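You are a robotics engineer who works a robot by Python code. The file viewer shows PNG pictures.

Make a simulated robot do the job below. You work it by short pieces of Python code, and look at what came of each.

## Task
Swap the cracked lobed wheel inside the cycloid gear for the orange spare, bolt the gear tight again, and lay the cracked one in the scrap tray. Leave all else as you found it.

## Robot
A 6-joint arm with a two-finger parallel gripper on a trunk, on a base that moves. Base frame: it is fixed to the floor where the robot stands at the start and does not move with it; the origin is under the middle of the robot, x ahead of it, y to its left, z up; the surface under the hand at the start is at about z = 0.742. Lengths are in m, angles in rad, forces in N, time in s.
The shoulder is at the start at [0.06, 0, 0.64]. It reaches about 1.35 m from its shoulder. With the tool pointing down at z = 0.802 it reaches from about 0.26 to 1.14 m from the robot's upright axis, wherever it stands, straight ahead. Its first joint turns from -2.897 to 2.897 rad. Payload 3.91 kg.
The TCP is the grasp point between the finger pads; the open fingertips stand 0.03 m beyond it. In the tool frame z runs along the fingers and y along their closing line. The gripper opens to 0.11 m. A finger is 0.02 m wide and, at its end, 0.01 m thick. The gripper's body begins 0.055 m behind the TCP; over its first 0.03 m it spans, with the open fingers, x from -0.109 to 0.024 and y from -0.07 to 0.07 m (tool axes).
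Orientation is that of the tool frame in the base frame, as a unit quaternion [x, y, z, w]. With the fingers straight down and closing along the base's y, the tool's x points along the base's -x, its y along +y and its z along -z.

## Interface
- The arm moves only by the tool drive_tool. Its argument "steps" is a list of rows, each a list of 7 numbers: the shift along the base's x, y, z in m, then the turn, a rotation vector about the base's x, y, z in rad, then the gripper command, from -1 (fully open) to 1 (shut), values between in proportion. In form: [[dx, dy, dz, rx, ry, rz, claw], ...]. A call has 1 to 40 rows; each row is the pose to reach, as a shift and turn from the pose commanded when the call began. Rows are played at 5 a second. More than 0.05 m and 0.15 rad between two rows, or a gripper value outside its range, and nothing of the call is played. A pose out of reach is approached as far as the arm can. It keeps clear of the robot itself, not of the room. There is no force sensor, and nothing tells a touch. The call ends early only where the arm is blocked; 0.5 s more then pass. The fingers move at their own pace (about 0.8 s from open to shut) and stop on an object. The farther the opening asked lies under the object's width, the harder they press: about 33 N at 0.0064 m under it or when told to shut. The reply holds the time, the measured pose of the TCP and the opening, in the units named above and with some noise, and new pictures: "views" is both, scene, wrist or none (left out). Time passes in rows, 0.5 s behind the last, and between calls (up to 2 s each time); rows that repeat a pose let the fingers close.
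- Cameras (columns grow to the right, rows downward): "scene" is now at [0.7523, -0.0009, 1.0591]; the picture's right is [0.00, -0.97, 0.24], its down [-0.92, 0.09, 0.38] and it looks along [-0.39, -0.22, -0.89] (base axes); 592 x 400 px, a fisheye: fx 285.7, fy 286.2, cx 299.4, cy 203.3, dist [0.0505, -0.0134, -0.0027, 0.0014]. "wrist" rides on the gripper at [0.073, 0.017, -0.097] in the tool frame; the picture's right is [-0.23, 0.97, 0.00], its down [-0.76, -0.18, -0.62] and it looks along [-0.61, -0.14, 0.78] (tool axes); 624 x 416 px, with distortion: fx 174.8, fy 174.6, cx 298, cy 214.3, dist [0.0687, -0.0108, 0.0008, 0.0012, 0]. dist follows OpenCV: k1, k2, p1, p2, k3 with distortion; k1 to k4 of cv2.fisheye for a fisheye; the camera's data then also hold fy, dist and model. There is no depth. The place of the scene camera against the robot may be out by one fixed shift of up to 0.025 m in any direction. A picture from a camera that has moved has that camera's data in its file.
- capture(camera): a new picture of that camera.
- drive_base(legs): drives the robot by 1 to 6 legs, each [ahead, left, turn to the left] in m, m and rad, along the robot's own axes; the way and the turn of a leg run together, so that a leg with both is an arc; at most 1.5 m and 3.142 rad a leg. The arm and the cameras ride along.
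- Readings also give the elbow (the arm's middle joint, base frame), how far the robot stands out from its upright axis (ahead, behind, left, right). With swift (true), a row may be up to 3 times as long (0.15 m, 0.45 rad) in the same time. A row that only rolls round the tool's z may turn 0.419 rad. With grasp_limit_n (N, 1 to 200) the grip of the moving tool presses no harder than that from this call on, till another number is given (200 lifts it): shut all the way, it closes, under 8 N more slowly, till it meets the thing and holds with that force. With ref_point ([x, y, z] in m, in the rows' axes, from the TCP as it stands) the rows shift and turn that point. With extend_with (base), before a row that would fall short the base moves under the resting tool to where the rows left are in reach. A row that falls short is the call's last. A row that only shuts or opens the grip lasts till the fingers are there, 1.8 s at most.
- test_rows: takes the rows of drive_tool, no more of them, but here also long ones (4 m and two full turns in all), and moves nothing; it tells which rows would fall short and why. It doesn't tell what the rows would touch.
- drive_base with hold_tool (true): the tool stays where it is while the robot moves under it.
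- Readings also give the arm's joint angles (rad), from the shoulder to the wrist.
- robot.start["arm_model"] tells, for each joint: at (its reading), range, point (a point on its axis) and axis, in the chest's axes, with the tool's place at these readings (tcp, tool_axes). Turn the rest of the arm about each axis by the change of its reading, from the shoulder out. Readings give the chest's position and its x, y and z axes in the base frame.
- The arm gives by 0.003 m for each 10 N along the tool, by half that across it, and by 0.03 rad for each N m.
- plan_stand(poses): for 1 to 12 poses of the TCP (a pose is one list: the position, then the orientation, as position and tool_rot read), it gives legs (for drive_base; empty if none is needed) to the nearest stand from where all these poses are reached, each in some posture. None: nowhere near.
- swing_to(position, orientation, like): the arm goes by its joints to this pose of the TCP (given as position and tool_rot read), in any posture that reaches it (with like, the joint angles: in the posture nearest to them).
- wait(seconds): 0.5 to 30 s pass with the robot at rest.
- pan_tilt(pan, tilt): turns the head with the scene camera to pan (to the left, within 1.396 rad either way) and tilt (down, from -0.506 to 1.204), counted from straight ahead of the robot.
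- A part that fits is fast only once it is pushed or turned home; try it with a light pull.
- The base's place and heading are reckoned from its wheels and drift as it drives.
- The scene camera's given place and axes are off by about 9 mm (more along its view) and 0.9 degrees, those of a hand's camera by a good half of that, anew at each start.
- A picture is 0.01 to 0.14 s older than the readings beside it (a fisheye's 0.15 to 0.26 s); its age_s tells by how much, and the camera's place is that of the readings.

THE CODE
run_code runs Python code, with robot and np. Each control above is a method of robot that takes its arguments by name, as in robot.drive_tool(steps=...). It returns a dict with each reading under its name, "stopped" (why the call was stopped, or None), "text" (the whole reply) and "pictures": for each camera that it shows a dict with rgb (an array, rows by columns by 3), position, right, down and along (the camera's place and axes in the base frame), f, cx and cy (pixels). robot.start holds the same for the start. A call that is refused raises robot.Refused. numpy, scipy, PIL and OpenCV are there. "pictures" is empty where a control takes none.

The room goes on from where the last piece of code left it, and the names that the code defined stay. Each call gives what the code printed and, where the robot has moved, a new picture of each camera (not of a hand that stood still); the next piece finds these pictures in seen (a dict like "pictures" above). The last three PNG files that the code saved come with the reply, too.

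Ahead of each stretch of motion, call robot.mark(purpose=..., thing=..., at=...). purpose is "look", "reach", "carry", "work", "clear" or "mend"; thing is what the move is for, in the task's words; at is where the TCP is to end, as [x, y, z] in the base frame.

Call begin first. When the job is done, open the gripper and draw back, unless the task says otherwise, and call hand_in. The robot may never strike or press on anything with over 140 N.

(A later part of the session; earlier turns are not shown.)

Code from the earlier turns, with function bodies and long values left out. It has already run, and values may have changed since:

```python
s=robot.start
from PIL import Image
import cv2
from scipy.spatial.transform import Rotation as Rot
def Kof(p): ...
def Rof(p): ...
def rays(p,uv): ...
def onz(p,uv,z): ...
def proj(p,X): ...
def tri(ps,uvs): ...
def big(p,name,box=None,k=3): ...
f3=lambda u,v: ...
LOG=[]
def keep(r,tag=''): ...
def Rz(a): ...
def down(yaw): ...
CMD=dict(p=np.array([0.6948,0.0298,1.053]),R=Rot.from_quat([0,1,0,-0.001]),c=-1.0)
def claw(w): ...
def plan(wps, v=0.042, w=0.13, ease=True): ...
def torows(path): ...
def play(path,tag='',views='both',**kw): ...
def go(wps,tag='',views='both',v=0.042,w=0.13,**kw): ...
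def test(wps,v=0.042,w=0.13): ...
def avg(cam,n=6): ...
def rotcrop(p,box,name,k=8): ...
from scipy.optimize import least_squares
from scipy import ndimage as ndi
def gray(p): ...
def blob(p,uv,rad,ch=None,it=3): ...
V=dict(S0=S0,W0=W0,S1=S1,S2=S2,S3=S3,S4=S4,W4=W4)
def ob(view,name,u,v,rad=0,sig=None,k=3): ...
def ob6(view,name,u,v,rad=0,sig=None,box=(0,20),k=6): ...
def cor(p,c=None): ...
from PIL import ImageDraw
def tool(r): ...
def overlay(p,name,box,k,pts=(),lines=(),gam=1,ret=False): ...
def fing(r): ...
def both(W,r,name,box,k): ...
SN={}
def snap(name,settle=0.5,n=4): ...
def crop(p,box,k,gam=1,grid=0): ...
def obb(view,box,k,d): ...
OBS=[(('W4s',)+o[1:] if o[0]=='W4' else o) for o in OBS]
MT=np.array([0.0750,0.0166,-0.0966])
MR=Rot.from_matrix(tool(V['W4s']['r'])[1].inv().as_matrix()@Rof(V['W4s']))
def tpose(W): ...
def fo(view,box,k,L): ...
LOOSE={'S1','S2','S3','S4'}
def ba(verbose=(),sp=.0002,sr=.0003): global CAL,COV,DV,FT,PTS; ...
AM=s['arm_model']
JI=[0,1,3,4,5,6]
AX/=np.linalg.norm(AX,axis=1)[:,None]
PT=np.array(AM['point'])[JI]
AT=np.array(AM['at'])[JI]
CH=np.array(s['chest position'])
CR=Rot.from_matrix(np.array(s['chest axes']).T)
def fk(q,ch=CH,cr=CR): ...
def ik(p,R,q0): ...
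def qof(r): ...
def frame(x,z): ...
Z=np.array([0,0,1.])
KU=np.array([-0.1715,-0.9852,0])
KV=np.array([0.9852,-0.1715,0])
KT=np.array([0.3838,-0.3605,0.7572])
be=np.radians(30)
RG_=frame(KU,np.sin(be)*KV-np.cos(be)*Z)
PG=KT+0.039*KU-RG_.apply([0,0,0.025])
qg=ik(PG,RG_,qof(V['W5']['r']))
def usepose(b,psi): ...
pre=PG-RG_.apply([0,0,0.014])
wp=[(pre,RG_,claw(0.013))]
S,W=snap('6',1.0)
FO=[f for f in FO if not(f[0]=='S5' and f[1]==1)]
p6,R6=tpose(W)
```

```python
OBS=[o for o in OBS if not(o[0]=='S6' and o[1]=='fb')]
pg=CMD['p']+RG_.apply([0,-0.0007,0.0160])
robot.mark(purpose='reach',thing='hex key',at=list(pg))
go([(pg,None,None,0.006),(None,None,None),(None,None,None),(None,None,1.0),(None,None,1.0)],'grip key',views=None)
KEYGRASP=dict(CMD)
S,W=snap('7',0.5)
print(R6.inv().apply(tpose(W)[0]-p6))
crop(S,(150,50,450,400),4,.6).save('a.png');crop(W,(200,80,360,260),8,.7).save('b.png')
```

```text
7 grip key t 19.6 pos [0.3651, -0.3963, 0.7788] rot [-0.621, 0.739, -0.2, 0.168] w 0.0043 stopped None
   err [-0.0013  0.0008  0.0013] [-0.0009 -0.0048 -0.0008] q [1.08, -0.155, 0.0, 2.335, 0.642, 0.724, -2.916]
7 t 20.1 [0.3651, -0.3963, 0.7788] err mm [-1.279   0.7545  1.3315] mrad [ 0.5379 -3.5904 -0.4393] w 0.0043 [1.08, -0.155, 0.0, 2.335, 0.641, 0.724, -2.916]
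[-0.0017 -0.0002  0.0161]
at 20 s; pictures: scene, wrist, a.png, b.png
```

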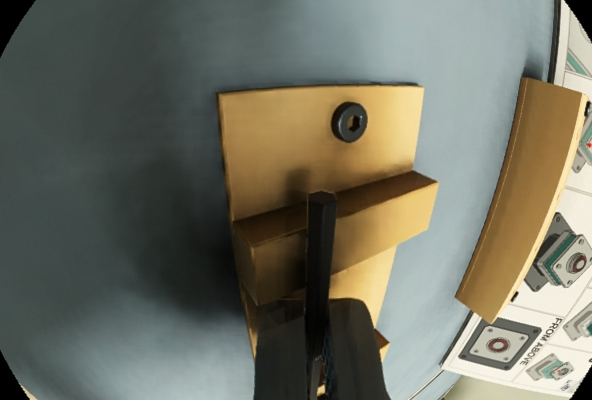

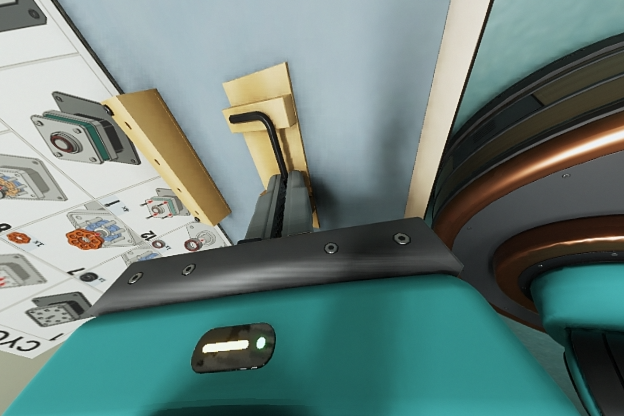

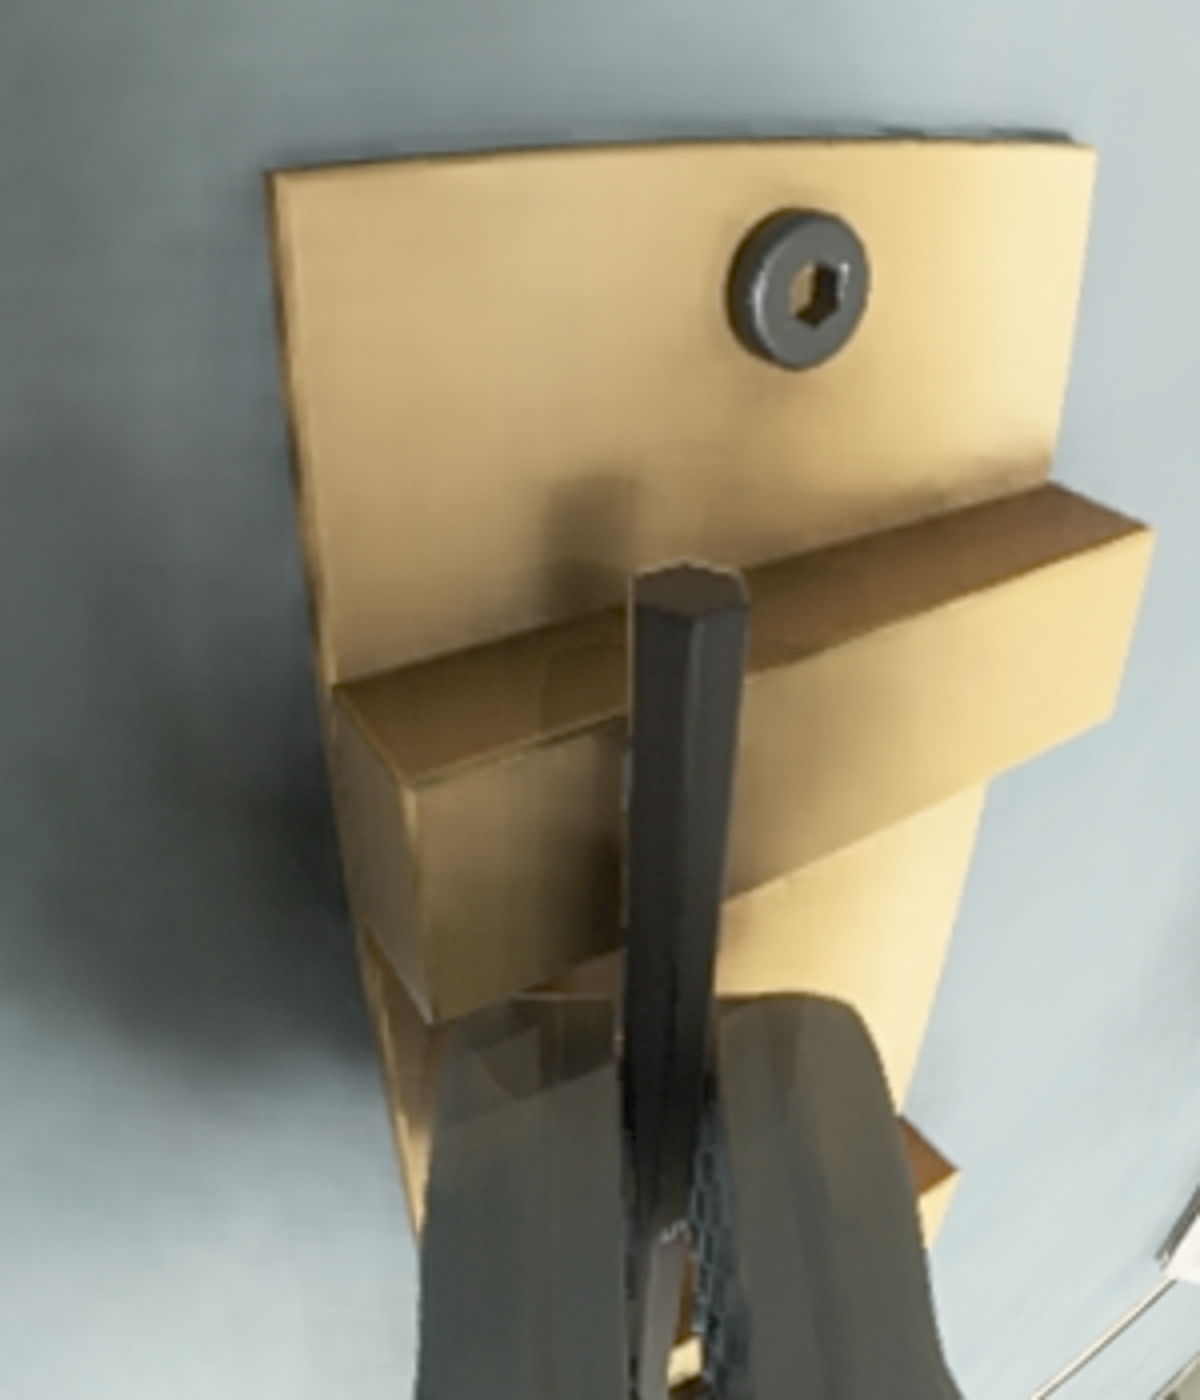

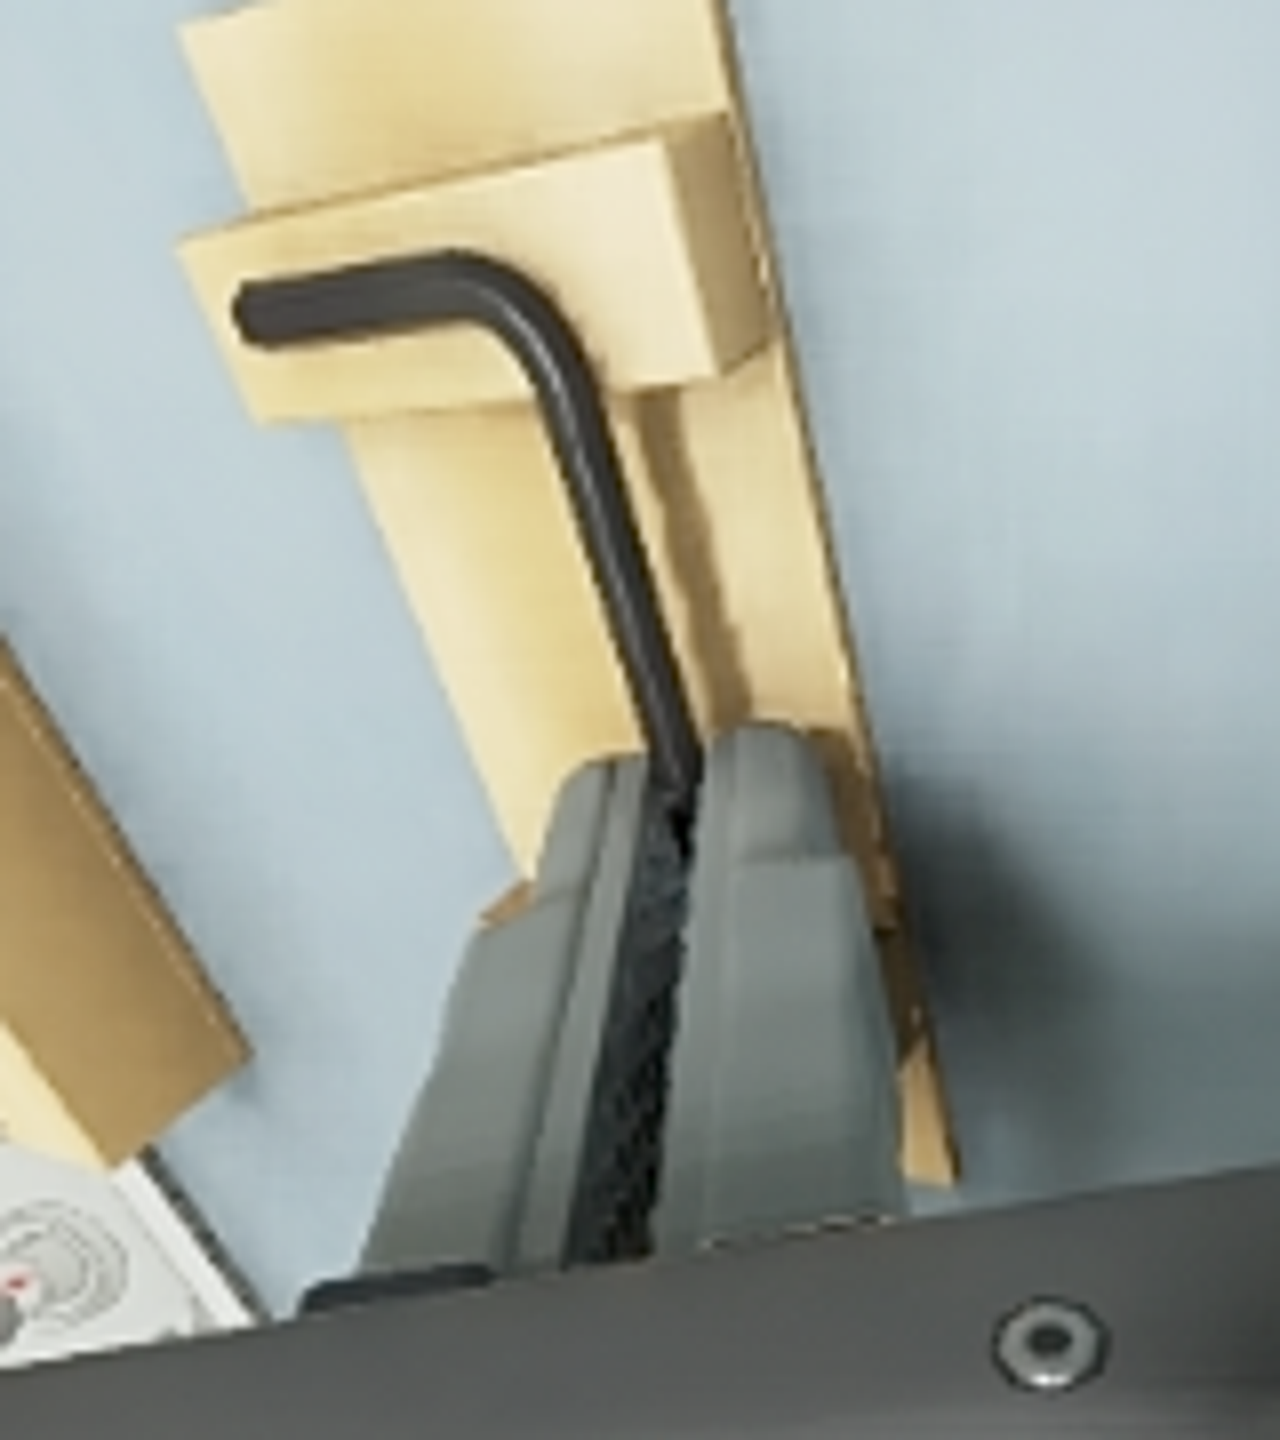

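```python
def smooth(path,n=2):
    # round the corners of a path, ends kept
    P=np.array([CMD['p']]+[q[0] for q in path]);Rs=[CMD['R']]+[q[1] for q in path]
    for _ in range(n):
        P[1:-1]=.25*P[:-2]+.5*P[1:-1]+.25*P[2:]
        Rs=[Rs[0]]+[Rot.from_rotvec(.25*((Rs[i-1]*Rs[i].inv()).as_rotvec()+(Rs[i+1]*Rs[i].inv()).as_rotvec()))*Rs[i] for i in range(1,len(Rs)-1)]+[Rs[-1]]
    return [(P[i+1],Rs[i+1],path[i][2]) for i in range(len(path))]
p0=CMD['p'].copy()
wp=[(p0+[0,0,0.02],None,None,0.01),([0.385,-0.36,0.90],down(np.radians(65)),None),([0.47,-0.16,0.945],down(np.radians(10)),None),([0.488,-0.088,0.935],down(np.radians(-10)),None,0.025)]
test(wp)
robot.mark(purpose='carry',thing='hex key',at=[0.488,-0.088,0.935])
pa=plan(wp);pa=pa[:2]+smooth(pa,1)[2:]
play(pa,'over gear',views=None)
S,W=snap('8',1.0)
crop(S,(0,0,592,400),3,.7).save('a.png');crop(W,(150,60,420,260),7,.8).save('b.png')
```

```text
every row is in reach
8 over gear t 24.8 pos [0.488, -0.0891, 0.9354] rot [0.086, 0.996, 0.0, 0.003] w 0.0043 stopped None
   err [ 0.     -0.0011  0.0004] [-0.0005 -0.006   0.0023] q [0.202, -0.264, 0.0, 2.068, -0.002, 1.33, -0.03]
8 t 25.8 [0.4879, -0.0892, 0.9346] err mm [-0.1 -1.2 -0.4] mrad [-0.3487 -3.9859  2.2694] w 0.0043 [0.204, -0.262, 0.0, 2.068, -0.002, 1.328, -0.031]
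at 26 s; pictures: scene, wrist, a.png, b.png
```

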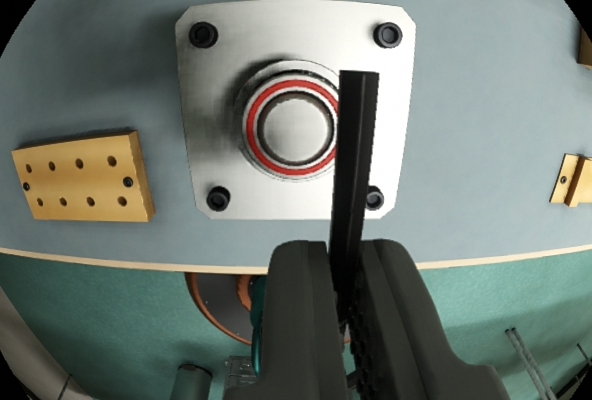

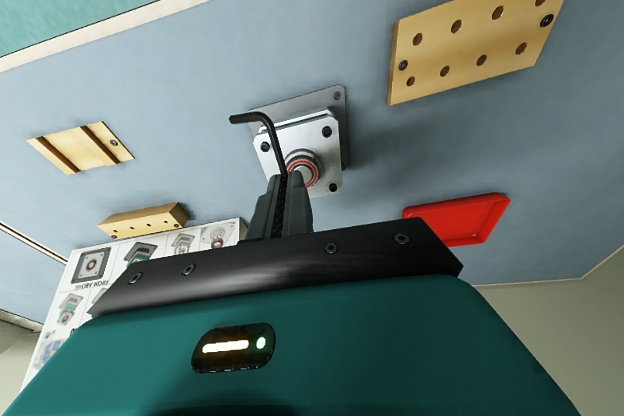

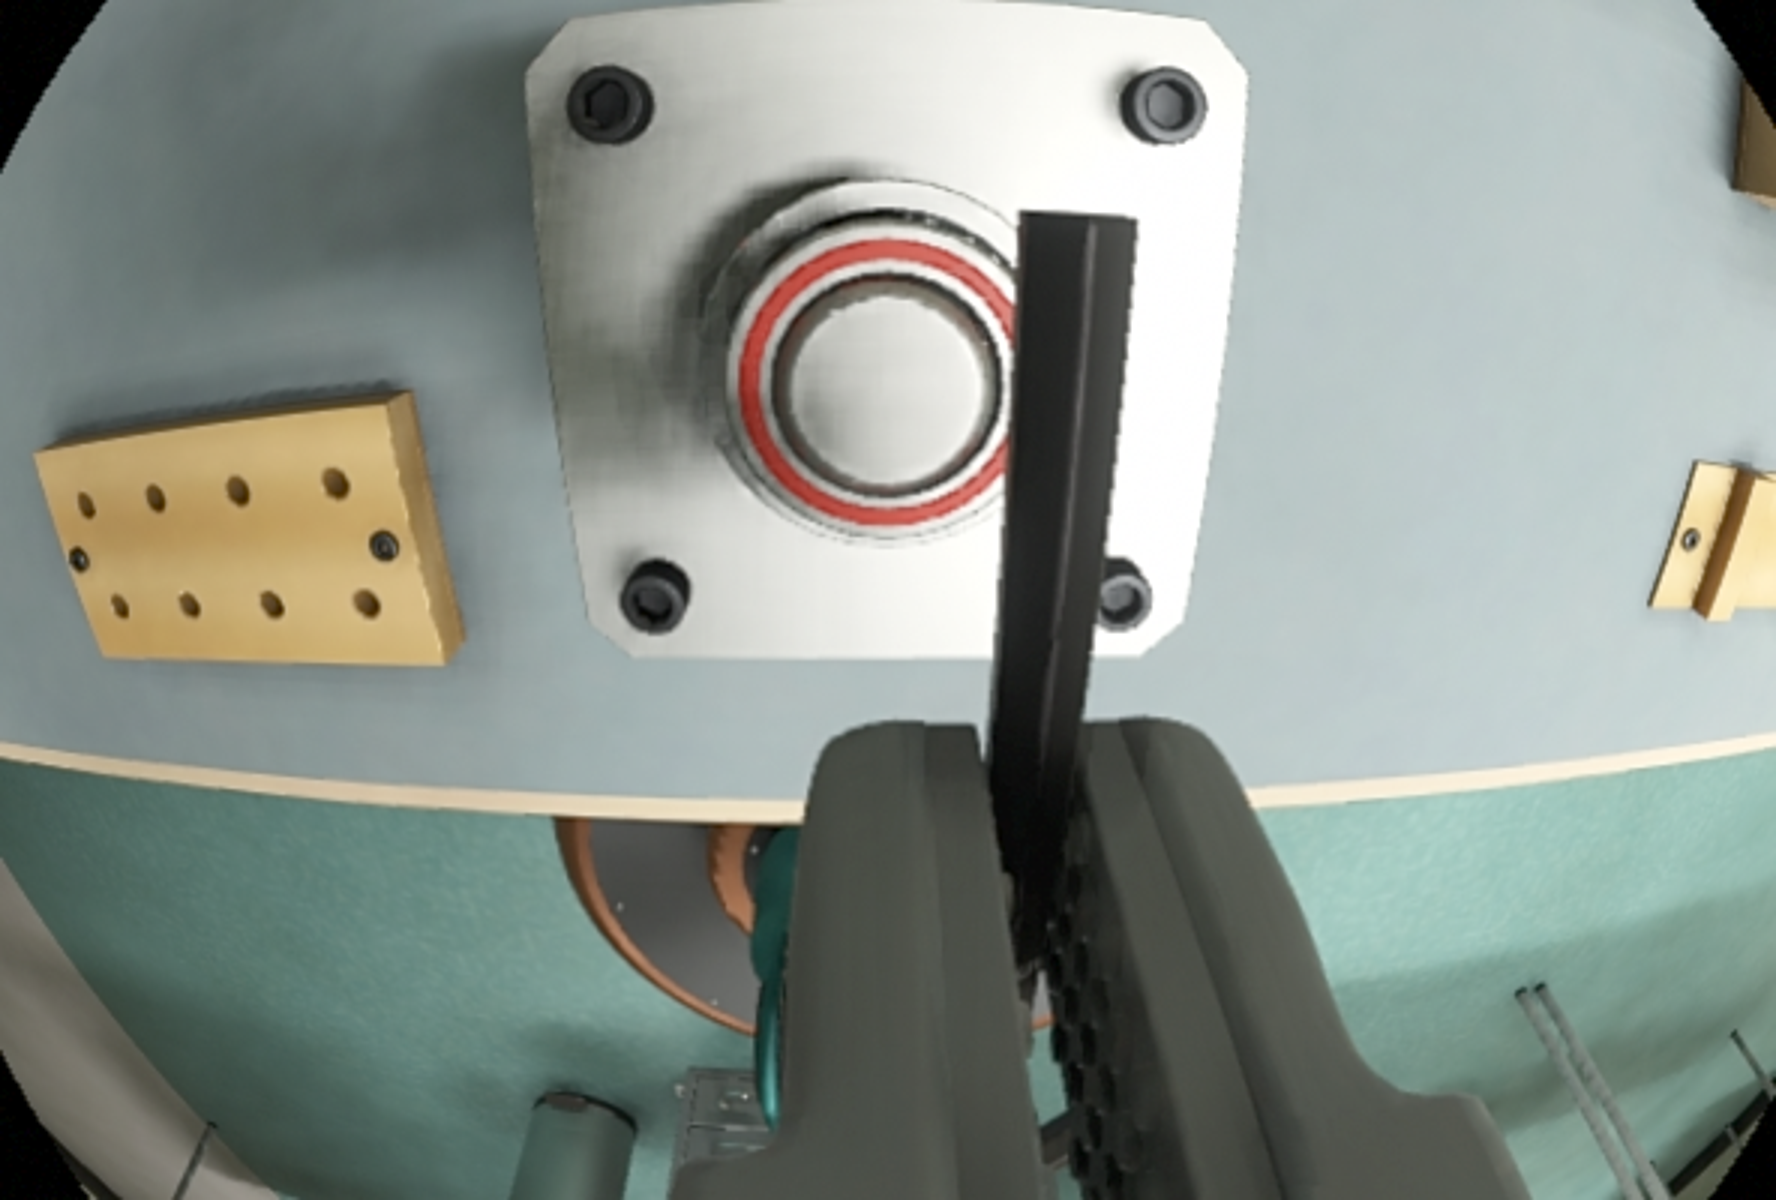

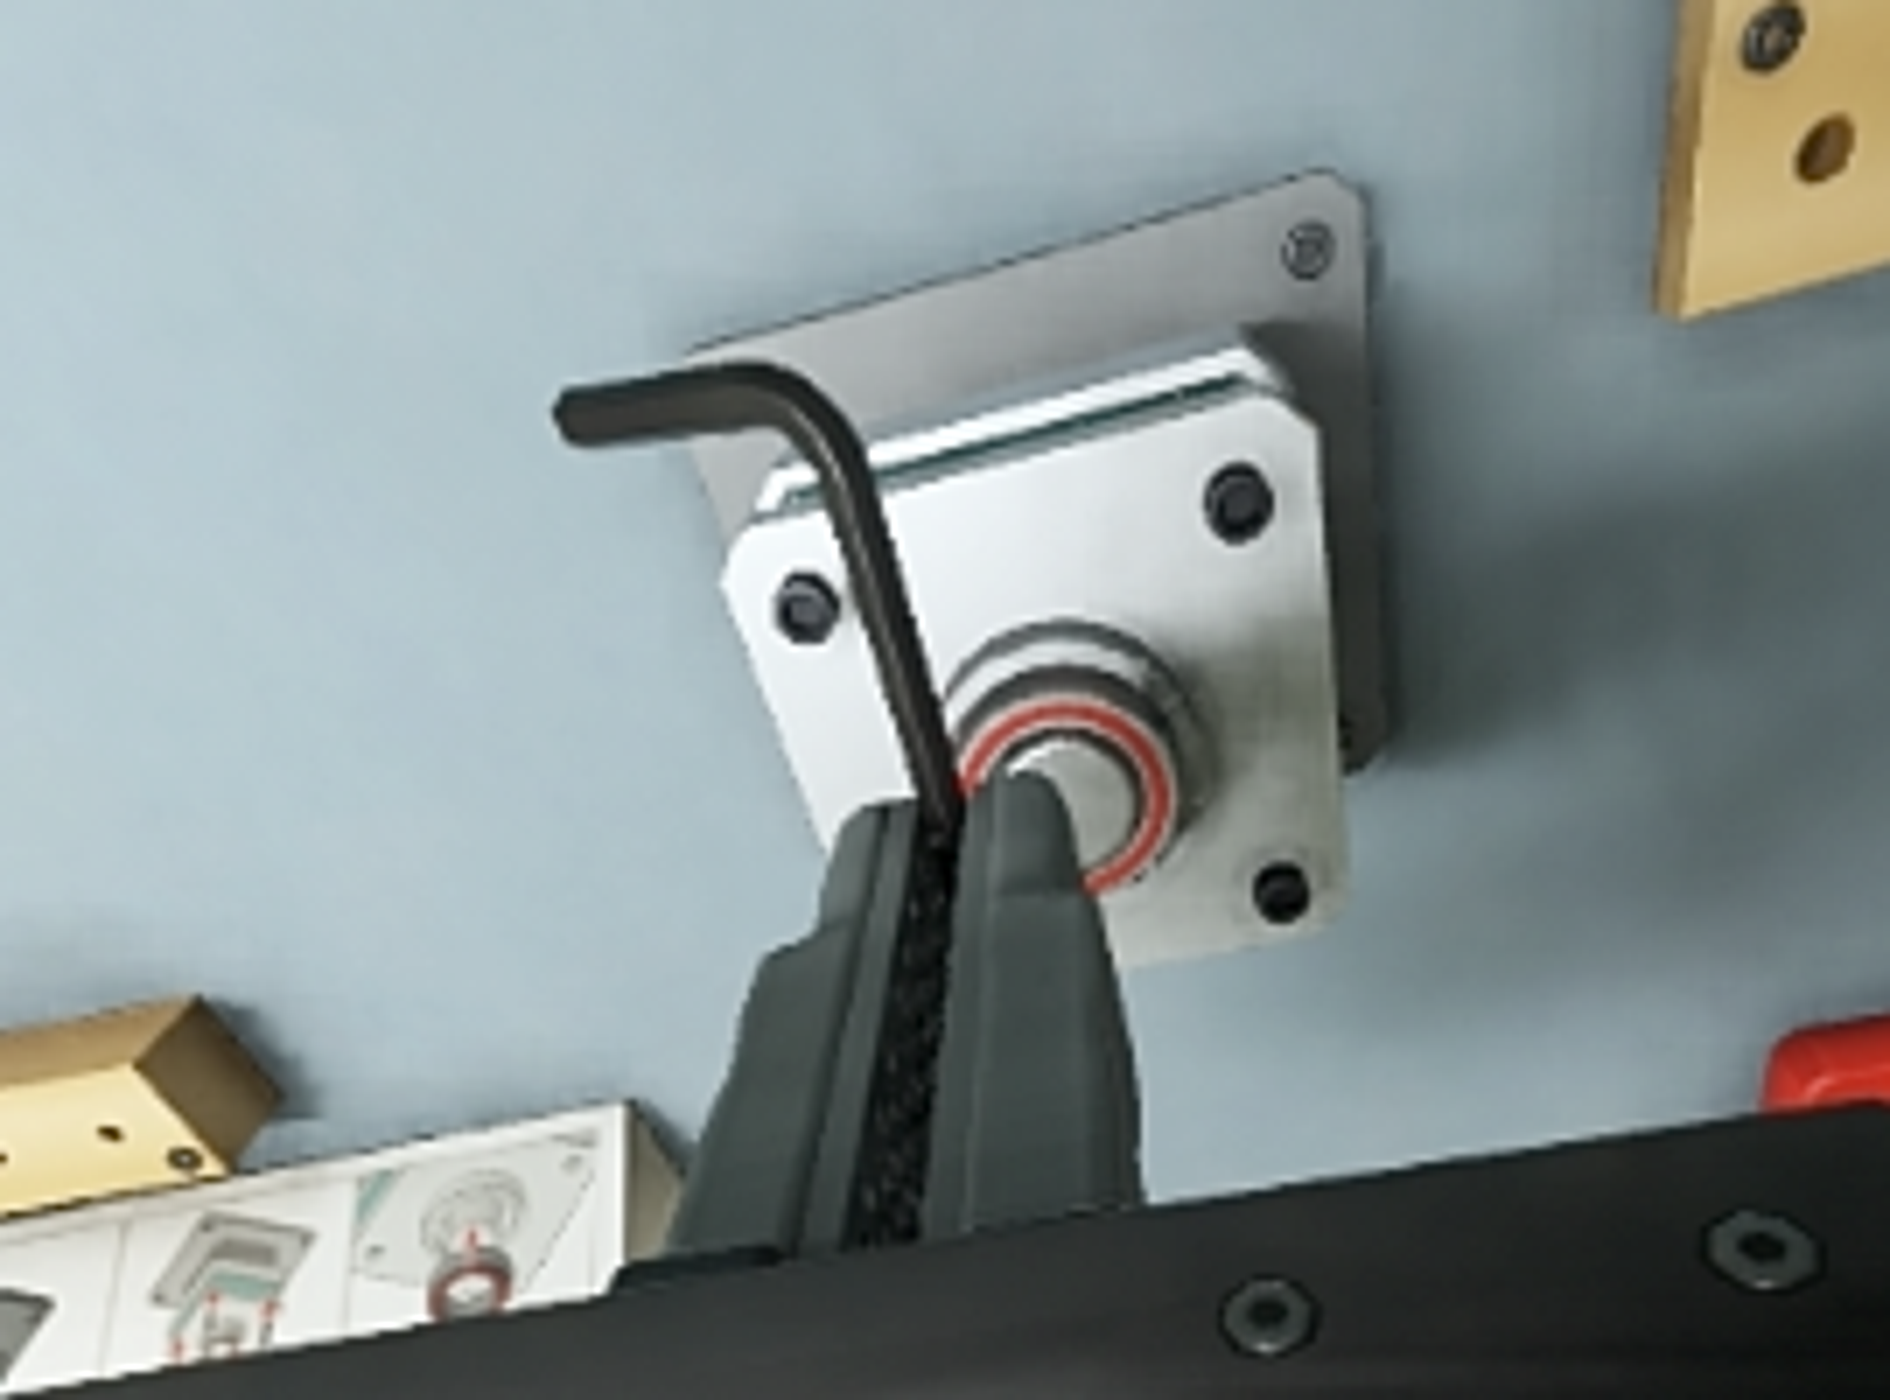

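```python
def C(v): return cor(V[v])
def auto(view,name,X,rm,sig=0.25,maxd=3.):
    c=C(view);uv=proj(c,X)[0]
    d=np.array([[rm,0,0],[0,rm,0],[-rm,0,0],[0,-rm,0],[rm*.7,rm*.7,0],[rm*.7,-rm*.7,0]]);rad=np.linalg.norm(proj(c,X+d)-uv,axis=1).max()+1.5
    q=blob(V[view],uv,rad,it=5)
    if np.linalg.norm(q-uv)>maxd: print('far',view,name,q-uv);return
    OBS.append((view,name,q,sig))
ph=[(336,482),(238,490),(155,498),(86,505),(367,603),(272,604),(190,605),(121,606)]
for i,(u,v) in enumerate(ph): ob('S8','p%d'%i,u,v,[7,7,6,6,7,6,6,5][i])
for i,(u,v) in enumerate([(604,882),(526,879),(448,875),(373,870),(605,939),(530,936),(456,933),(384,928)]): ob('S0','p%d'%i,u,v,5)
for i in range(8):
    X=tri([C('S8'),C('S0')],[[o[2] for o in OBS if o[0]==v and o[1]=='p%d'%i][0] for v in('S8','S0')])[0];print(X)
    auto('W8','p%d'%i,X,.004,maxd=5)
obb('S8',(0,0),3,dict(v0a=(1204,20),v0b=(1250,72),v1a=(568,19),v1b=(525,71),v2a=(589,622),v2b=(633,656),v3a=(1183,622),v3b=(1141,655),cr_d=(1694,461),cr_c=(1650,607,0,.7),pb1=(387,402),pb2=(444,666),pb3=(103,658),pb4=(34,454)))
obb('W8',(150,60),7,dict(v2a=(1318,427),v3a=(721,581),g3=(1307,248),pb1=(1683,322),bk2=(133,1063),cc1=(627,1101,0,.7)))
obb('S0',(0,0),3,dict(pb1=(651,846),pb2=(648,968),pb3=(351,954),pb4=(323,828)))
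obb('S7',(150,50),4,dict(cr_c=(281,172),cr_d=(1098,147),r1a=(1155,526),r1b=(1112,719),r1c=(415,787),r1d=(430,1022)))
obb('S6',(0,0),3,dict(r1c=(801,602),r1d=(805,770)))
obb('W7',(200,80),8,dict(cr_a=(177,25),r2b=(174,243),r2a=(259,424),r2c=(714,378),bk2=(108,1171),bk4=(254,1051)))
for v,n in(('W8','h0'),('W8','h1'),('W8','h2'),('W8','h3')): auto(v,n,PTS[n],.003,sig=.4)
fo('S8',(0,0),3,[(-1,1,977,724)])
OBS=[o for o in OBS if o[1] not in('b0','b1','b2','b3')]
ba(['p0','p3','p4','p7','v0a','v2a','v3a','g1','g2','g3','spare','h0','h3'])
def rect(view,ctr,half,res,ang=0,gam=1,order=3):
    # top view of plane z=ctr[2]; picture up = +x, left = +y (turned by ang)
    c=C(view) if isinstance(view,str) else view;n=int(2*half/res);g=(np.arange(n)-(n-1)/2)*res
    ex=np.array([np.cos(ang),np.sin(ang),0]);ey=np.cross(Z,ex)
    X=np.array(ctr)-g[:,None,None]*ex-g[None,:,None]*ey;uv=proj(c,X.reshape(-1,3)).reshape(n,n,2).astype(np.float32)
    a=cv2.remap(c['rgb'].astype(np.float32),uv[...,0],uv[...,1],cv2.INTER_CUBIC)
    return np.clip(a,0,255)
def show(arrs,name,gam=1,cols=None,mx=255):
    cols=cols or len(arrs);rows=[np.hstack(arrs[i:i+cols]) for i in range(0,len(arrs),cols)]
    Image.fromarray((255*np.clip(np.vstack(rows)/mx,0,1)**gam).astype(np.uint8)).save(name)
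```

```text
[0.4905 0.0653 0.7588]
[0.4965 0.1007 0.7586]
[0.5026 0.1363 0.7584]
[0.5086 0.1716 0.7585]
[0.4554 0.0712 0.759 ]
[0.4612 0.1068 0.7587]
[0.4673 0.1422 0.7588]
[0.4731 0.1779 0.7584]
far W8 p7 [-3.6617 -4.3479]
rms 0.8365416525175746 cost 170.479805051778
cal [  7.7407   5.7019  -1.3454  -5.1757   0.2107  -6.0509   3.8724  -0.0495 -10.6038  -2.2837  19.1139   4.3536  -7.6008  12.2489  -0.9264] ft [ 1.634  -1.936  30.2206  9.5989  1.4503]
sd [0.4805 0.49   0.489  1.1963 1.0631 1.0211 0.3775 0.4502 0.3977 0.8951 0.9451 1.1912 0.1301 0.1554 0.2583 0.4143 0.3804 0.5058 0.1733 0.1706]
finger [-0.5  5.9 -0.8  5.2 -0.2 -0.2 -0.3 -0.5 -0.4  0.2  0.2 -0.  -0.2  0.1 -0.5 -0.1 -0.3 -1.   0.2 -1.1 -0.8  1.8  0.2 -1.7  0.9 -1.1  0.7 -0.7  0.3
 -0.  -0.2 -1.9]
0 [ 0.07  0.02 -0.02  0.11 -0.09 -0.01]
1 [-0.31  0.29 -0.11  4.19  0.81 -0.81]
2 [ 0.31  0.11  1.22  6.68 -4.85 -5.39]
3 [ 0.44 -0.06 -0.13 -4.93  2.17 -1.43]
4 [ 0.61 -0.06  0.74  3.26 -0.05  0.59]
4s [ 0.03  0.31  0.01  0.19 -0.04  0.06]
5 [ 0.03  0.08 -0.01  0.02  0.15  0.14]
6 [-0.01 -0.   -0.14 -0.08 -0.08 -0.24]
7 [-0.08 -0.25 -0.1  -0.1   0.02  0.11]
8 [-0.09 -0.15  0.2  -0.19  0.07 -0.03]
S1 bs1 [1.2894 0.1631]
S2 cc2 [-0.1059 -1.8715]
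S4s r2c [1.2027 0.2125]
W5 r2c [0.8805 1.0253]
W5 bk4 [ 0.2289 -1.2234]
W7 cr_a [-1.5954 -1.0299]
W7 r2b [-1.0341 -0.9437]
p0 [0.4907 0.065  0.7567]
p3 [0.5091 0.172  0.7562]
p4 [0.4552 0.0712 0.7566]
p7 [0.4736 0.1781 0.7563]
Traceback (most recent call last):
  File "code21", line 24, in <module>
    ba(['p0','p3','p4','p7','v0a','v2a','v3a','g1','g2','g3','spare','h0','h3'])
    ~~^^^^^^^^^^^^^^^^^^^^^^^^^^^^^^^^^^^^^^^^^^^^^^^^^^^^^^^^^^^^^^^^^^^^^^^^^^
  File "code15", line 57, in ba
    for n in (names if verbose is True else verbose): print(n,PTS[n])
                                                              ~~~^^^
KeyError: 'v0a'
at 26 s; pictures: none, as the robot has not moved
```

```python
def rect(view,ctr,half,res,ang=0):
    c=C(view) if isinstance(view,str) else view;n=int(round(2*half/res));g=(np.arange(n)-(n-1)/2)*res
    ex=np.array([np.cos(ang),np.sin(ang),0]);ey=np.cross(Z,ex)
    X=np.array(ctr)-g[:,None,None]*ex-g[None,:,None]*ey;uv=proj(c,X.reshape(-1,3)).reshape(n,n,2).astype(np.float32)
    return np.clip(cv2.remap(c['rgb'].astype(np.float32),uv[...,0],uv[...,1],cv2.INTER_CUBIC),0,255)
def show(arrs,name,gam=1,cols=None,mx=255):
    cols=cols or len(arrs);rows=[np.hstack(arrs[i:i+cols]) for i in range(0,len(arrs),cols)]
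    Image.fromarray((255*np.clip(np.vstack(rows)/mx,0,1)**gam).astype(np.uint8)).save(name)
for k in '5678':
    p,R=tpose(V['W'+k]);S=V['S'+k];r=S['r']
    print(k,R.inv().apply(S['position']-p)*1e3,Rot.from_matrix(R.inv().as_matrix()@Rof(S)).as_rotvec(),r['head pan, tilt'],'true',R.inv().apply(C('S'+k)['position']-p)*1e3,'read-cam',(np.array(r['position'])-p)*1e3)
for n in ['v2a','v3a','g1','g2','g3','spare','h0','h3']: print(n,PTS[n])
zc=PTS['v2a'][2]
bu=[(1166,103),(606,102),(654,602),(1123,600)]
B0=[onz(C('S8'),f3(*u),zc+.006)[0] for u in bu];print(np.array(B0))
show([rect('S8',b,.008,.00004) for b in B0],'a.png',.6,mx=160)
```

```text
5 [-45.5122  -2.4257  -4.1579] [-0.3915  0.3904 -1.5356] [0.002, 0.499] true [-61.5177   3.1372 -12.4789] read-cam [ 2.0148 -0.8517 -1.8117]
6 [-44.8907  -1.7954  -4.4237] [-0.3916  0.3906 -1.5342] [0.002, 0.499] true [-60.7997   3.0781 -17.6445] read-cam [ 2.6275 -0.1427  0.2334]
7 [-43.994   -2.4749  -5.1985] [-0.3905  0.3898 -1.5348] [0.002, 0.499] true [-59.8636   2.4022 -18.504 ] read-cam [ 2.0816 -1.373   0.3066]
8 [-44.6763  -0.0776  -5.6008] [-0.3917  0.3901 -1.5336] [0.002, 0.499] true [-40.2094   6.817  -14.0256] read-cam [-1.4112  0.1487 -0.2871]
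v2a [ 0.4761 -0.034   0.8368]
v3a [ 0.4607 -0.1245  0.8385]
g1 [ 0.5459 -0.1526  0.7509]
g2 [ 0.5643 -0.0371  0.7464]
g3 [ 0.4688 -0.0198  0.7496]
spare [ 0.8207 -0.1027  0.7461]
h0 [ 0.5375 -0.3811  0.7761]
h3 [ 0.519  -0.4875  0.7761]
[[ 0.5351 -0.1248  0.8428]
 [ 0.5465 -0.0591  0.8428]
 [ 0.4805 -0.0477  0.8428]
 [ 0.4689 -0.1139  0.8428]]
at 26 s; pictures: a.png
```

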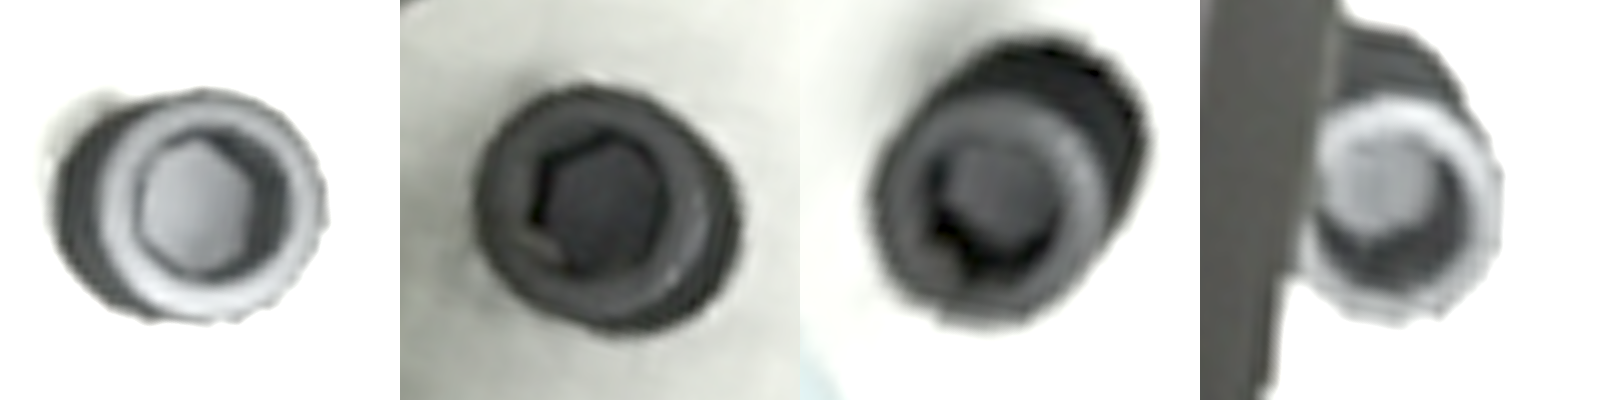

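```python
ST=np.array([-0.0454,0,-0.0059])
SR=Rot.from_matrix([tool(V['S'+k]['r'])[1].inv().as_matrix()@Rof(V['S'+k]) for k in '5678']).mean()
def tps(S):
    R=Rot.from_matrix(Rof(S))*SR.inv();return np.array(S['position'])-R.apply(ST),R
def tie(k):
    W=V['W'+k];p,R=tps(V['S'+k]);W.setdefault('raw',{q:W[q] for q in('position','right','down','along')})
    W['position']=p+R.apply(MT);W['right'],W['down'],W['along']=(R*MR).as_matrix().T
for k in '5678': tie(k)
V['W0x']=V['W0'];V['S0x']=V['S0'];V['W4x']=V['W4s'];V['S4x']=V['S4s']
ren={'W0':'W0x','W4s':'W4x'}
OBS=[(ren.get(o[0],o[0]),)+tuple(o[1:]) for o in OBS];FO=[(ren.get(o[0],o[0]),)+tuple(o[1:]) for o in FO]
LOOSE|={'S0x','S4x'}
OBS=[o for o in OBS if not(o[0]=='W8' and o[1] in('p7',))]
print('--- loose');ba([],sp=.001,sr=.002)
print('--- tight');ba(['p0','p3','p4','p7','v2a','v3a','g1','g2','g3','spare','h0','h3'],sp=.0001,sr=.0002)
```

```text
--- loose
rms 0.609385868945555 cost 88.71073127341015
cal [  9.2149   7.5216  -0.7832  -1.2205   1.0972  -5.5197   4.0851   0.1844 -10.7585  -2.7665  16.8724   3.4002  -6.6625  13.6044  -1.4734] ft [ 0.0969 -0.489  29.3782  9.7099  1.4816]
sd [0.8689 0.8914 0.8759 2.2277 1.9989 1.8463 0.7114 0.8412 0.7611 1.779  1.8137 1.8975 0.1171 0.148  0.2502 0.7587 0.7282 0.8611 0.1746 0.1773]
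finger [ 0.6  0.6 -0.   0.3 -0.4 -0.1 -0.3  0.2  0.2  0.   0.2  0.  -0.1  0.7 -0.2 -0.1 -0.3 -1.   0.4 -0.5 -0.5  1.7 -0.6 -1.   0.  -0.1  0.8 -0.6  0.5
 -0.   0.1 -0. ]
0 [ 0.09 -0.55  0.12  0.56  0.04  0.02]
0x [ 0.23  0.16  0.19 -1.49 -2.76 -1.34]
1 [-0.1   0.09 -0.03  2.86  0.7  -0.34]
2 [ 0.34  0.54  0.66  3.26 -5.61 -4.02]
3 [ 0.02 -0.36 -0.79 -3.16  0.1  -1.43]
4 [ 0.61  0.29  0.38  0.83  0.37 -0.34]
4s [-0.19  0.04 -0.45  0.41 -0.81  0.01]
4x [ 0.65 -0.01  0.29  0.08 -1.27 -2.02]
5 [-0.33  0.01 -0.15 -0.96 -0.19 -0.9 ]
6 [-0.58  0.07 -0.34 -0.5   0.41  0.45]
7 [-0.72 -0.13 -0.31  0.15  1.51  2.23]
8 [-0.02 -0.15  0.39 -0.88  0.6   1.18]
S1 bs1 [1.2241 0.1808]
S2 cc2 [-0.0856 -1.7427]
S4s r2c [1.2481 0.5551]
--- tight
rms 0.6389986409940001 cost 96.97593169302928
cal [  9.7138   7.4152  -1.4787  -3.9563   0.0105  -6.7619   3.786    0.452  -11.3593  -1.5765  18.5088   3.8771  -6.7276  13.7135  -1.5184] ft [ 0.0879 -0.2196 28.9269  9.711   1.5577]
sd [0.439  0.4414 0.396  1.4213 1.1851 0.9652 0.3113 0.3414 0.3176 0.709  0.7805 0.9854 0.1097 0.1257 0.2477 0.3486 0.313  0.3907 0.1692 0.1647]
finger [ 0.7  1.  -0.1  0.5 -0.3 -0.2 -0.2 -0.1  0.1  0.2  0.2 -0.  -0.1  0.5 -0.2 -0.1 -0.4 -1.   0.3 -0.6 -0.5  1.7 -0.7 -0.8  0.1  0.   0.7 -0.6  0.5
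 -0.  -0.  -0.6]
0 [ 0.01 -0.01 -0.01 -0.01 -0.02 -0.03]
0x [ 0.23  0.4   0.13 -0.81 -2.11 -1.8 ]
1 [-0.13  0.18  0.57  2.82  0.13 -1.33]
2 [ 0.47  0.49  1.3   3.06 -7.68 -4.77]
3 [ 0.55  0.03 -0.05 -4.52 -0.02 -1.8 ]
4 [ 0.69  0.29  0.56  0.58  0.22 -0.23]
4s [ 0.02  0.05 -0.04  0.05  0.    0.05]
4x [ 0.56 -0.08  0.33 -1.05 -1.47 -2.23]
5 [ 0.01 -0.05  0.04 -0.04 -0.02 -0.04]
6 [ 0.01  0.04 -0.01  0.01  0.   -0.03]
7 [-0.06 -0.04 -0.04 -0.01  0.04  0.04]
8 [-0.01 -0.01  0.04 -0.02  0.02  0.05]
S1 bs1 [1.2538 0.1733]
S2 cc2 [-0.1149 -1.7532]
S4s r2c [1.3324 0.5535]
p0 [0.4918 0.0667 0.7571]
p3 [0.5102 0.1736 0.7569]
p4 [0.4563 0.0731 0.7569]
p7 [0.4747 0.1798 0.7568]
v2a [ 0.4772 -0.0324  0.8372]
v3a [ 0.4618 -0.1227  0.8387]
g1 [ 0.5469 -0.1509  0.7507]
g2 [ 0.5662 -0.0351  0.7482]
g3 [ 0.4698 -0.018   0.7498]
spare [ 0.8218 -0.1008  0.7465]
h0 [ 0.5383 -0.3799  0.7759]
h3 [ 0.5198 -0.4863  0.776 ]
at 26 s; pictures: none, as the robot has not moved
```

```python
def snap(name,settle=0.5,n=4,q=False):
    r=robot.wait(seconds=settle) if settle else LOG[-1]['r']
    V['S'+name]=avg('scene',n);V['W'+name]=avg('wrist',n)
    for k in 'SW': V[k+name].pop('all');V[k+name]['r']=r
    tie(name);p,R=tps(V['S'+name])
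    SN[name]=dict(r=r,cmd=dict(CMD),p=p,R=R)
    if not q: print(name,'t',r['t'],'true',p,'err mm',((p-CMD['p'])*1e3).round(2),'mrad',((R*CMD['R'].inv()).as_rotvec()*1e3).round(1),'w',r['gripper_width'],r['joint angles'])
    return V['S'+name],V['W'+name]
for k in '5678':
    p,R=tps(V['S'+k]);SN[k].update(p=p,R=R);print(k,((p-SN[k]['cmd']['p'])*1e3).round(2),((R*SN[k]['cmd']['R'].inv()).as_rotvec()*1e3).round(1))
def circ(c,r,n=48,a0=0,ax=None):
    t=a0+np.arange(n)*2*np.pi/n;P=np.c_[np.cos(t),np.sin(t),0*t]*r
    return np.array(c)+(P if ax is None else ax.apply(P))
def hull(uv):
    h=uv[cv2.convexHull((uv*64).astype(np.float32),returnPoints=False).ravel()]
    if np.sum(h[:,0]*np.roll(h[:,1],-1)-h[:,1]*np.roll(h[:,0],-1))<0: h=h[::-1]
    return h
def orient(h):
    return h if np.sum(h[:,0]*np.roll(h[:,1],-1)-h[:,1]*np.roll(h[:,0],-1))>0 else h[::-1]
def sample(h,step=1.5,closed=True):
    P=np.vstack([h,h[:1]]) if closed else h;d=np.diff(P,axis=0);L=np.linalg.norm(d,axis=1);k=L>1e-9;P0=P[:-1][k];d=d[k];L=L[k];cs=np.r_[0,np.cumsum(L)]
    t=np.arange(step/2,cs[-1],step);i=np.searchsorted(cs,t)-1
    T=d[i]/L[i,None];return P0[i]+T*(t-cs[i])[:,None],np.c_[T[:,1],-T[:,0]]
def sdist(h,Q,closed=True):
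    P=np.vstack([h,h[:1]]) if closed else h;d=np.diff(P,axis=0);L2=np.maximum((d**2).sum(1),1e-12);e=Q[:,None]-P[None,:-1]
    t=np.clip((e*d).sum(2)/L2,0,1);e=e-t[...,None]*d;D=np.linalg.norm(e,axis=2);i=D.argmin(1);j=np.arange(len(Q))
    return D[j,i]*np.sign(e[j,i,0]*d[i,1]-e[j,i,1]*d[i,0])
def edges(img,P,N,rng,pol,thr):
    # strongest step along N; pol +1: brighter outside, -1 darker outside, 0 any (img may have channels)
    t=np.arange(-rng-1,rng+1.01,.125);X=P[:,None]+N[:,None]*t[None,:,None]
    im=img if img.ndim==3 else img[...,None]
    A=np.stack([ndi.map_coordinates(im[...,c],[X[...,1],X[...,0]],order=3,mode='nearest') for c in range(im.shape[2])],-1)
    G=ndi.gaussian_filter1d(A,4,axis=1,order=1,mode='nearest')*8
    G=np.sqrt((G**2).mean(-1)) if pol==0 else G.mean(-1)*pol
    G=G[:,8:-8];t=t[8:-8];i=G.argmax(1);j=np.arange(len(P))
    ok=(G[j,i]>thr)&(i>0)&(i<len(t)-1)&(P[:,0]>2)&(P[:,1]>2)&(P[:,0]<img.shape[1]-3)&(P[:,1]<img.shape[0]-3)
    return (P+N*t[i][:,None])[ok]
def fit(model,x0,sig,rngs=(3,2,1.2),thr=6,pr=True,step=1.5):
    # model(x) -> list of dict(view,uv,pol,img,mask,closed,w)
    x0=np.array(x0,float);x=x0.copy();sig=np.array(sig,float)*np.ones(len(x0))
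    for rng in rngs:
        M=model(x);Q=[]
        for m in M:
            P,N=sample(m['uv'],step,m.get('closed',True))
            if m.get('mask') is not None: k=m['mask'](P);P,N=P[k],N[k]
            img=m['img'] if 'img' in m else V[m['view']]['rgb'].astype(float)
            Q.append(edges(img,P,N,rng,m.get('pol',0),m.get('thr',thr)) if len(P) else P)
        def f(y):
            return np.r_[np.concatenate([sdist(m['uv'],q,m.get('closed',True))*m.get('w',1)/.3 for m,q in zip(model(y),Q) if len(q)]),(y-x0)/sig]
        so=least_squares(lambda d:f(x+d*sig),np.zeros(len(x)),loss='cauchy',f_scale=1.5,diff_step=None,max_nfev=25);x=x+so.x*sig
    sd=np.sqrt(np.diag(np.linalg.inv(so.jac.T@so.jac)))*sig
    if pr: print('n',[len(q) for q in Q],'med',np.median(np.abs(so.fun))*.3,'\n x',x,'\n sd',sd*1e3)
    fit.last=(model(x),Q);fit.sd=sd
    return x
def drawfit(view,k=8,box=None,gam=.7,pad=12,last=None):
    M,Q=last or fit.last;sel=[(m,q) for m,q in zip(M,Q) if m['view']==view]
    if box is None:
        A=np.vstack([m['uv'] for m,q in sel]);box=tuple(int(v) for v in np.r_[A.min(0)-pad,A.max(0)+pad])
    im=crop(V[view],box,k,gam);d=ImageDraw.Draw(im);T=lambda u:((u[0]+.5-box[0])*k,(u[1]+.5-box[1])*k)
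    for m,q in sel:
        d.line([T(u) for u in (np.vstack([m['uv'],m['uv'][:1]]) if m.get('closed',True) else m['uv'])],fill='magenta')
        for u in q: x,y=T(u);d.ellipse([x-1,y-1,x+1,y+1],fill='lime')
    return im
def tile(ims,name):
    w=sum(i.width for i in ims);h=max(i.height for i in ims);o=Image.new('RGB',(w,h));x=0
    for i in ims: o.paste(i,(x,0));x+=i.width
    o.save(name)
def dense(P,n=8):
    P=np.array(P,float);Q=np.roll(P,-1,0);return np.vstack([P[i]+(Q[i]-P[i])*np.arange(n)[:,None]/n for i in range(len(P))])
def octa(c,a,h,ch):
    P=[(h,h-ch),(h-ch,h),(ch-h,h),(-h,h-ch),(-h,ch-h),(ch-h,-h),(h-ch,-h),(h,ch-h)]
    return dense(np.array(c)+Rz(a).apply([[x,y,0] for x,y in P]))
SG=[(1,-1),(1,1),(-1,1),(-1,-1)]
CC={v:C(v) for v in('S8','W8','S0')}
red=lambda v:V[v]['rgb'][...,0].astype(float)-V[v]['rgb'][...,1]
def gm(x):
    cx,cy,zc,a,h,ch,pb,rb,hb,zr,r1,r2=x;M=[];c=np.array([cx,cy,zc])
    for v,cam in CC.items():
        mk={'S8':lambda P:(P[:,0]<326)|(P[:,0]>383),'W8':lambda P:(P[:,1]<168)&((P[:,0]>287)|(P[:,0]<268))|(P[:,0]>316),'S0':None}[v]
        M.append(dict(view=v,uv=orient(proj(cam,octa(c,a,h,ch))),pol=-1,mask=mk,w=.5))
        for i,(sx,sy) in enumerate(SG):
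            if v=='W8' and i==0: continue
            b=c+Rz(a).apply([sx*pb,sy*pb,0])
            M.append(dict(view=v,uv=hull(proj(cam,np.r_[circ(b,rb),circ(b+Z*hb,rb)])),pol=1,mask=mk))
        M.append(dict(view=v,uv=orient(proj(cam,circ([cx,cy,zr],r1))),pol=-1,img=red(v),mask=mk))
        M.append(dict(view=v,uv=orient(proj(cam,circ([cx,cy,zr],r2))),pol=1,img=red(v),mask=mk))
    return M
GX=fit(gm,[0.5085,-0.0848,0.8375,-0.171,0.046,0.005,0.0335,0.0047,0.006,0.855,0.0155,0.013],[.003,.003,.003,.03]+[.003]*8,rngs=(4,3,2,1.2))
drawfit('S8',6).save('a.png');tile([drawfit('W8',8),drawfit('S0',8)],'b.png')
```

```text
5 [-1.22  0.38  2.09] [ 0.9  3.5 -2.1]
6 [-1.13 -0.56  1.  ] [0.7 4.5 1.6]
7 [-1.18  0.32  1.62] [-0.2 -1.7 -0.6]
8 [ 0.6  -1.21 -0.39] [-2.2 -3.8  1.7]
n [389, 35, 59, 51, 5, 146, 133, 117, 18, 23, 16, 26, 18, 134, 19, 21, 19, 17, 50, 43] med 0.10295820803614557 
 x [ 0.5084 -0.0846  0.8378 -0.1727  0.0457  0.0062  0.0336  0.0048  0.0055  0.8559  0.0165  0.0143] 
 sd [0.0148 0.0095 0.063  0.308  0.0283 0.0659 0.0209 0.0176 0.1044 0.0668 0.0145 0.0144]
at 26 s; pictures: a.png, b.png
```

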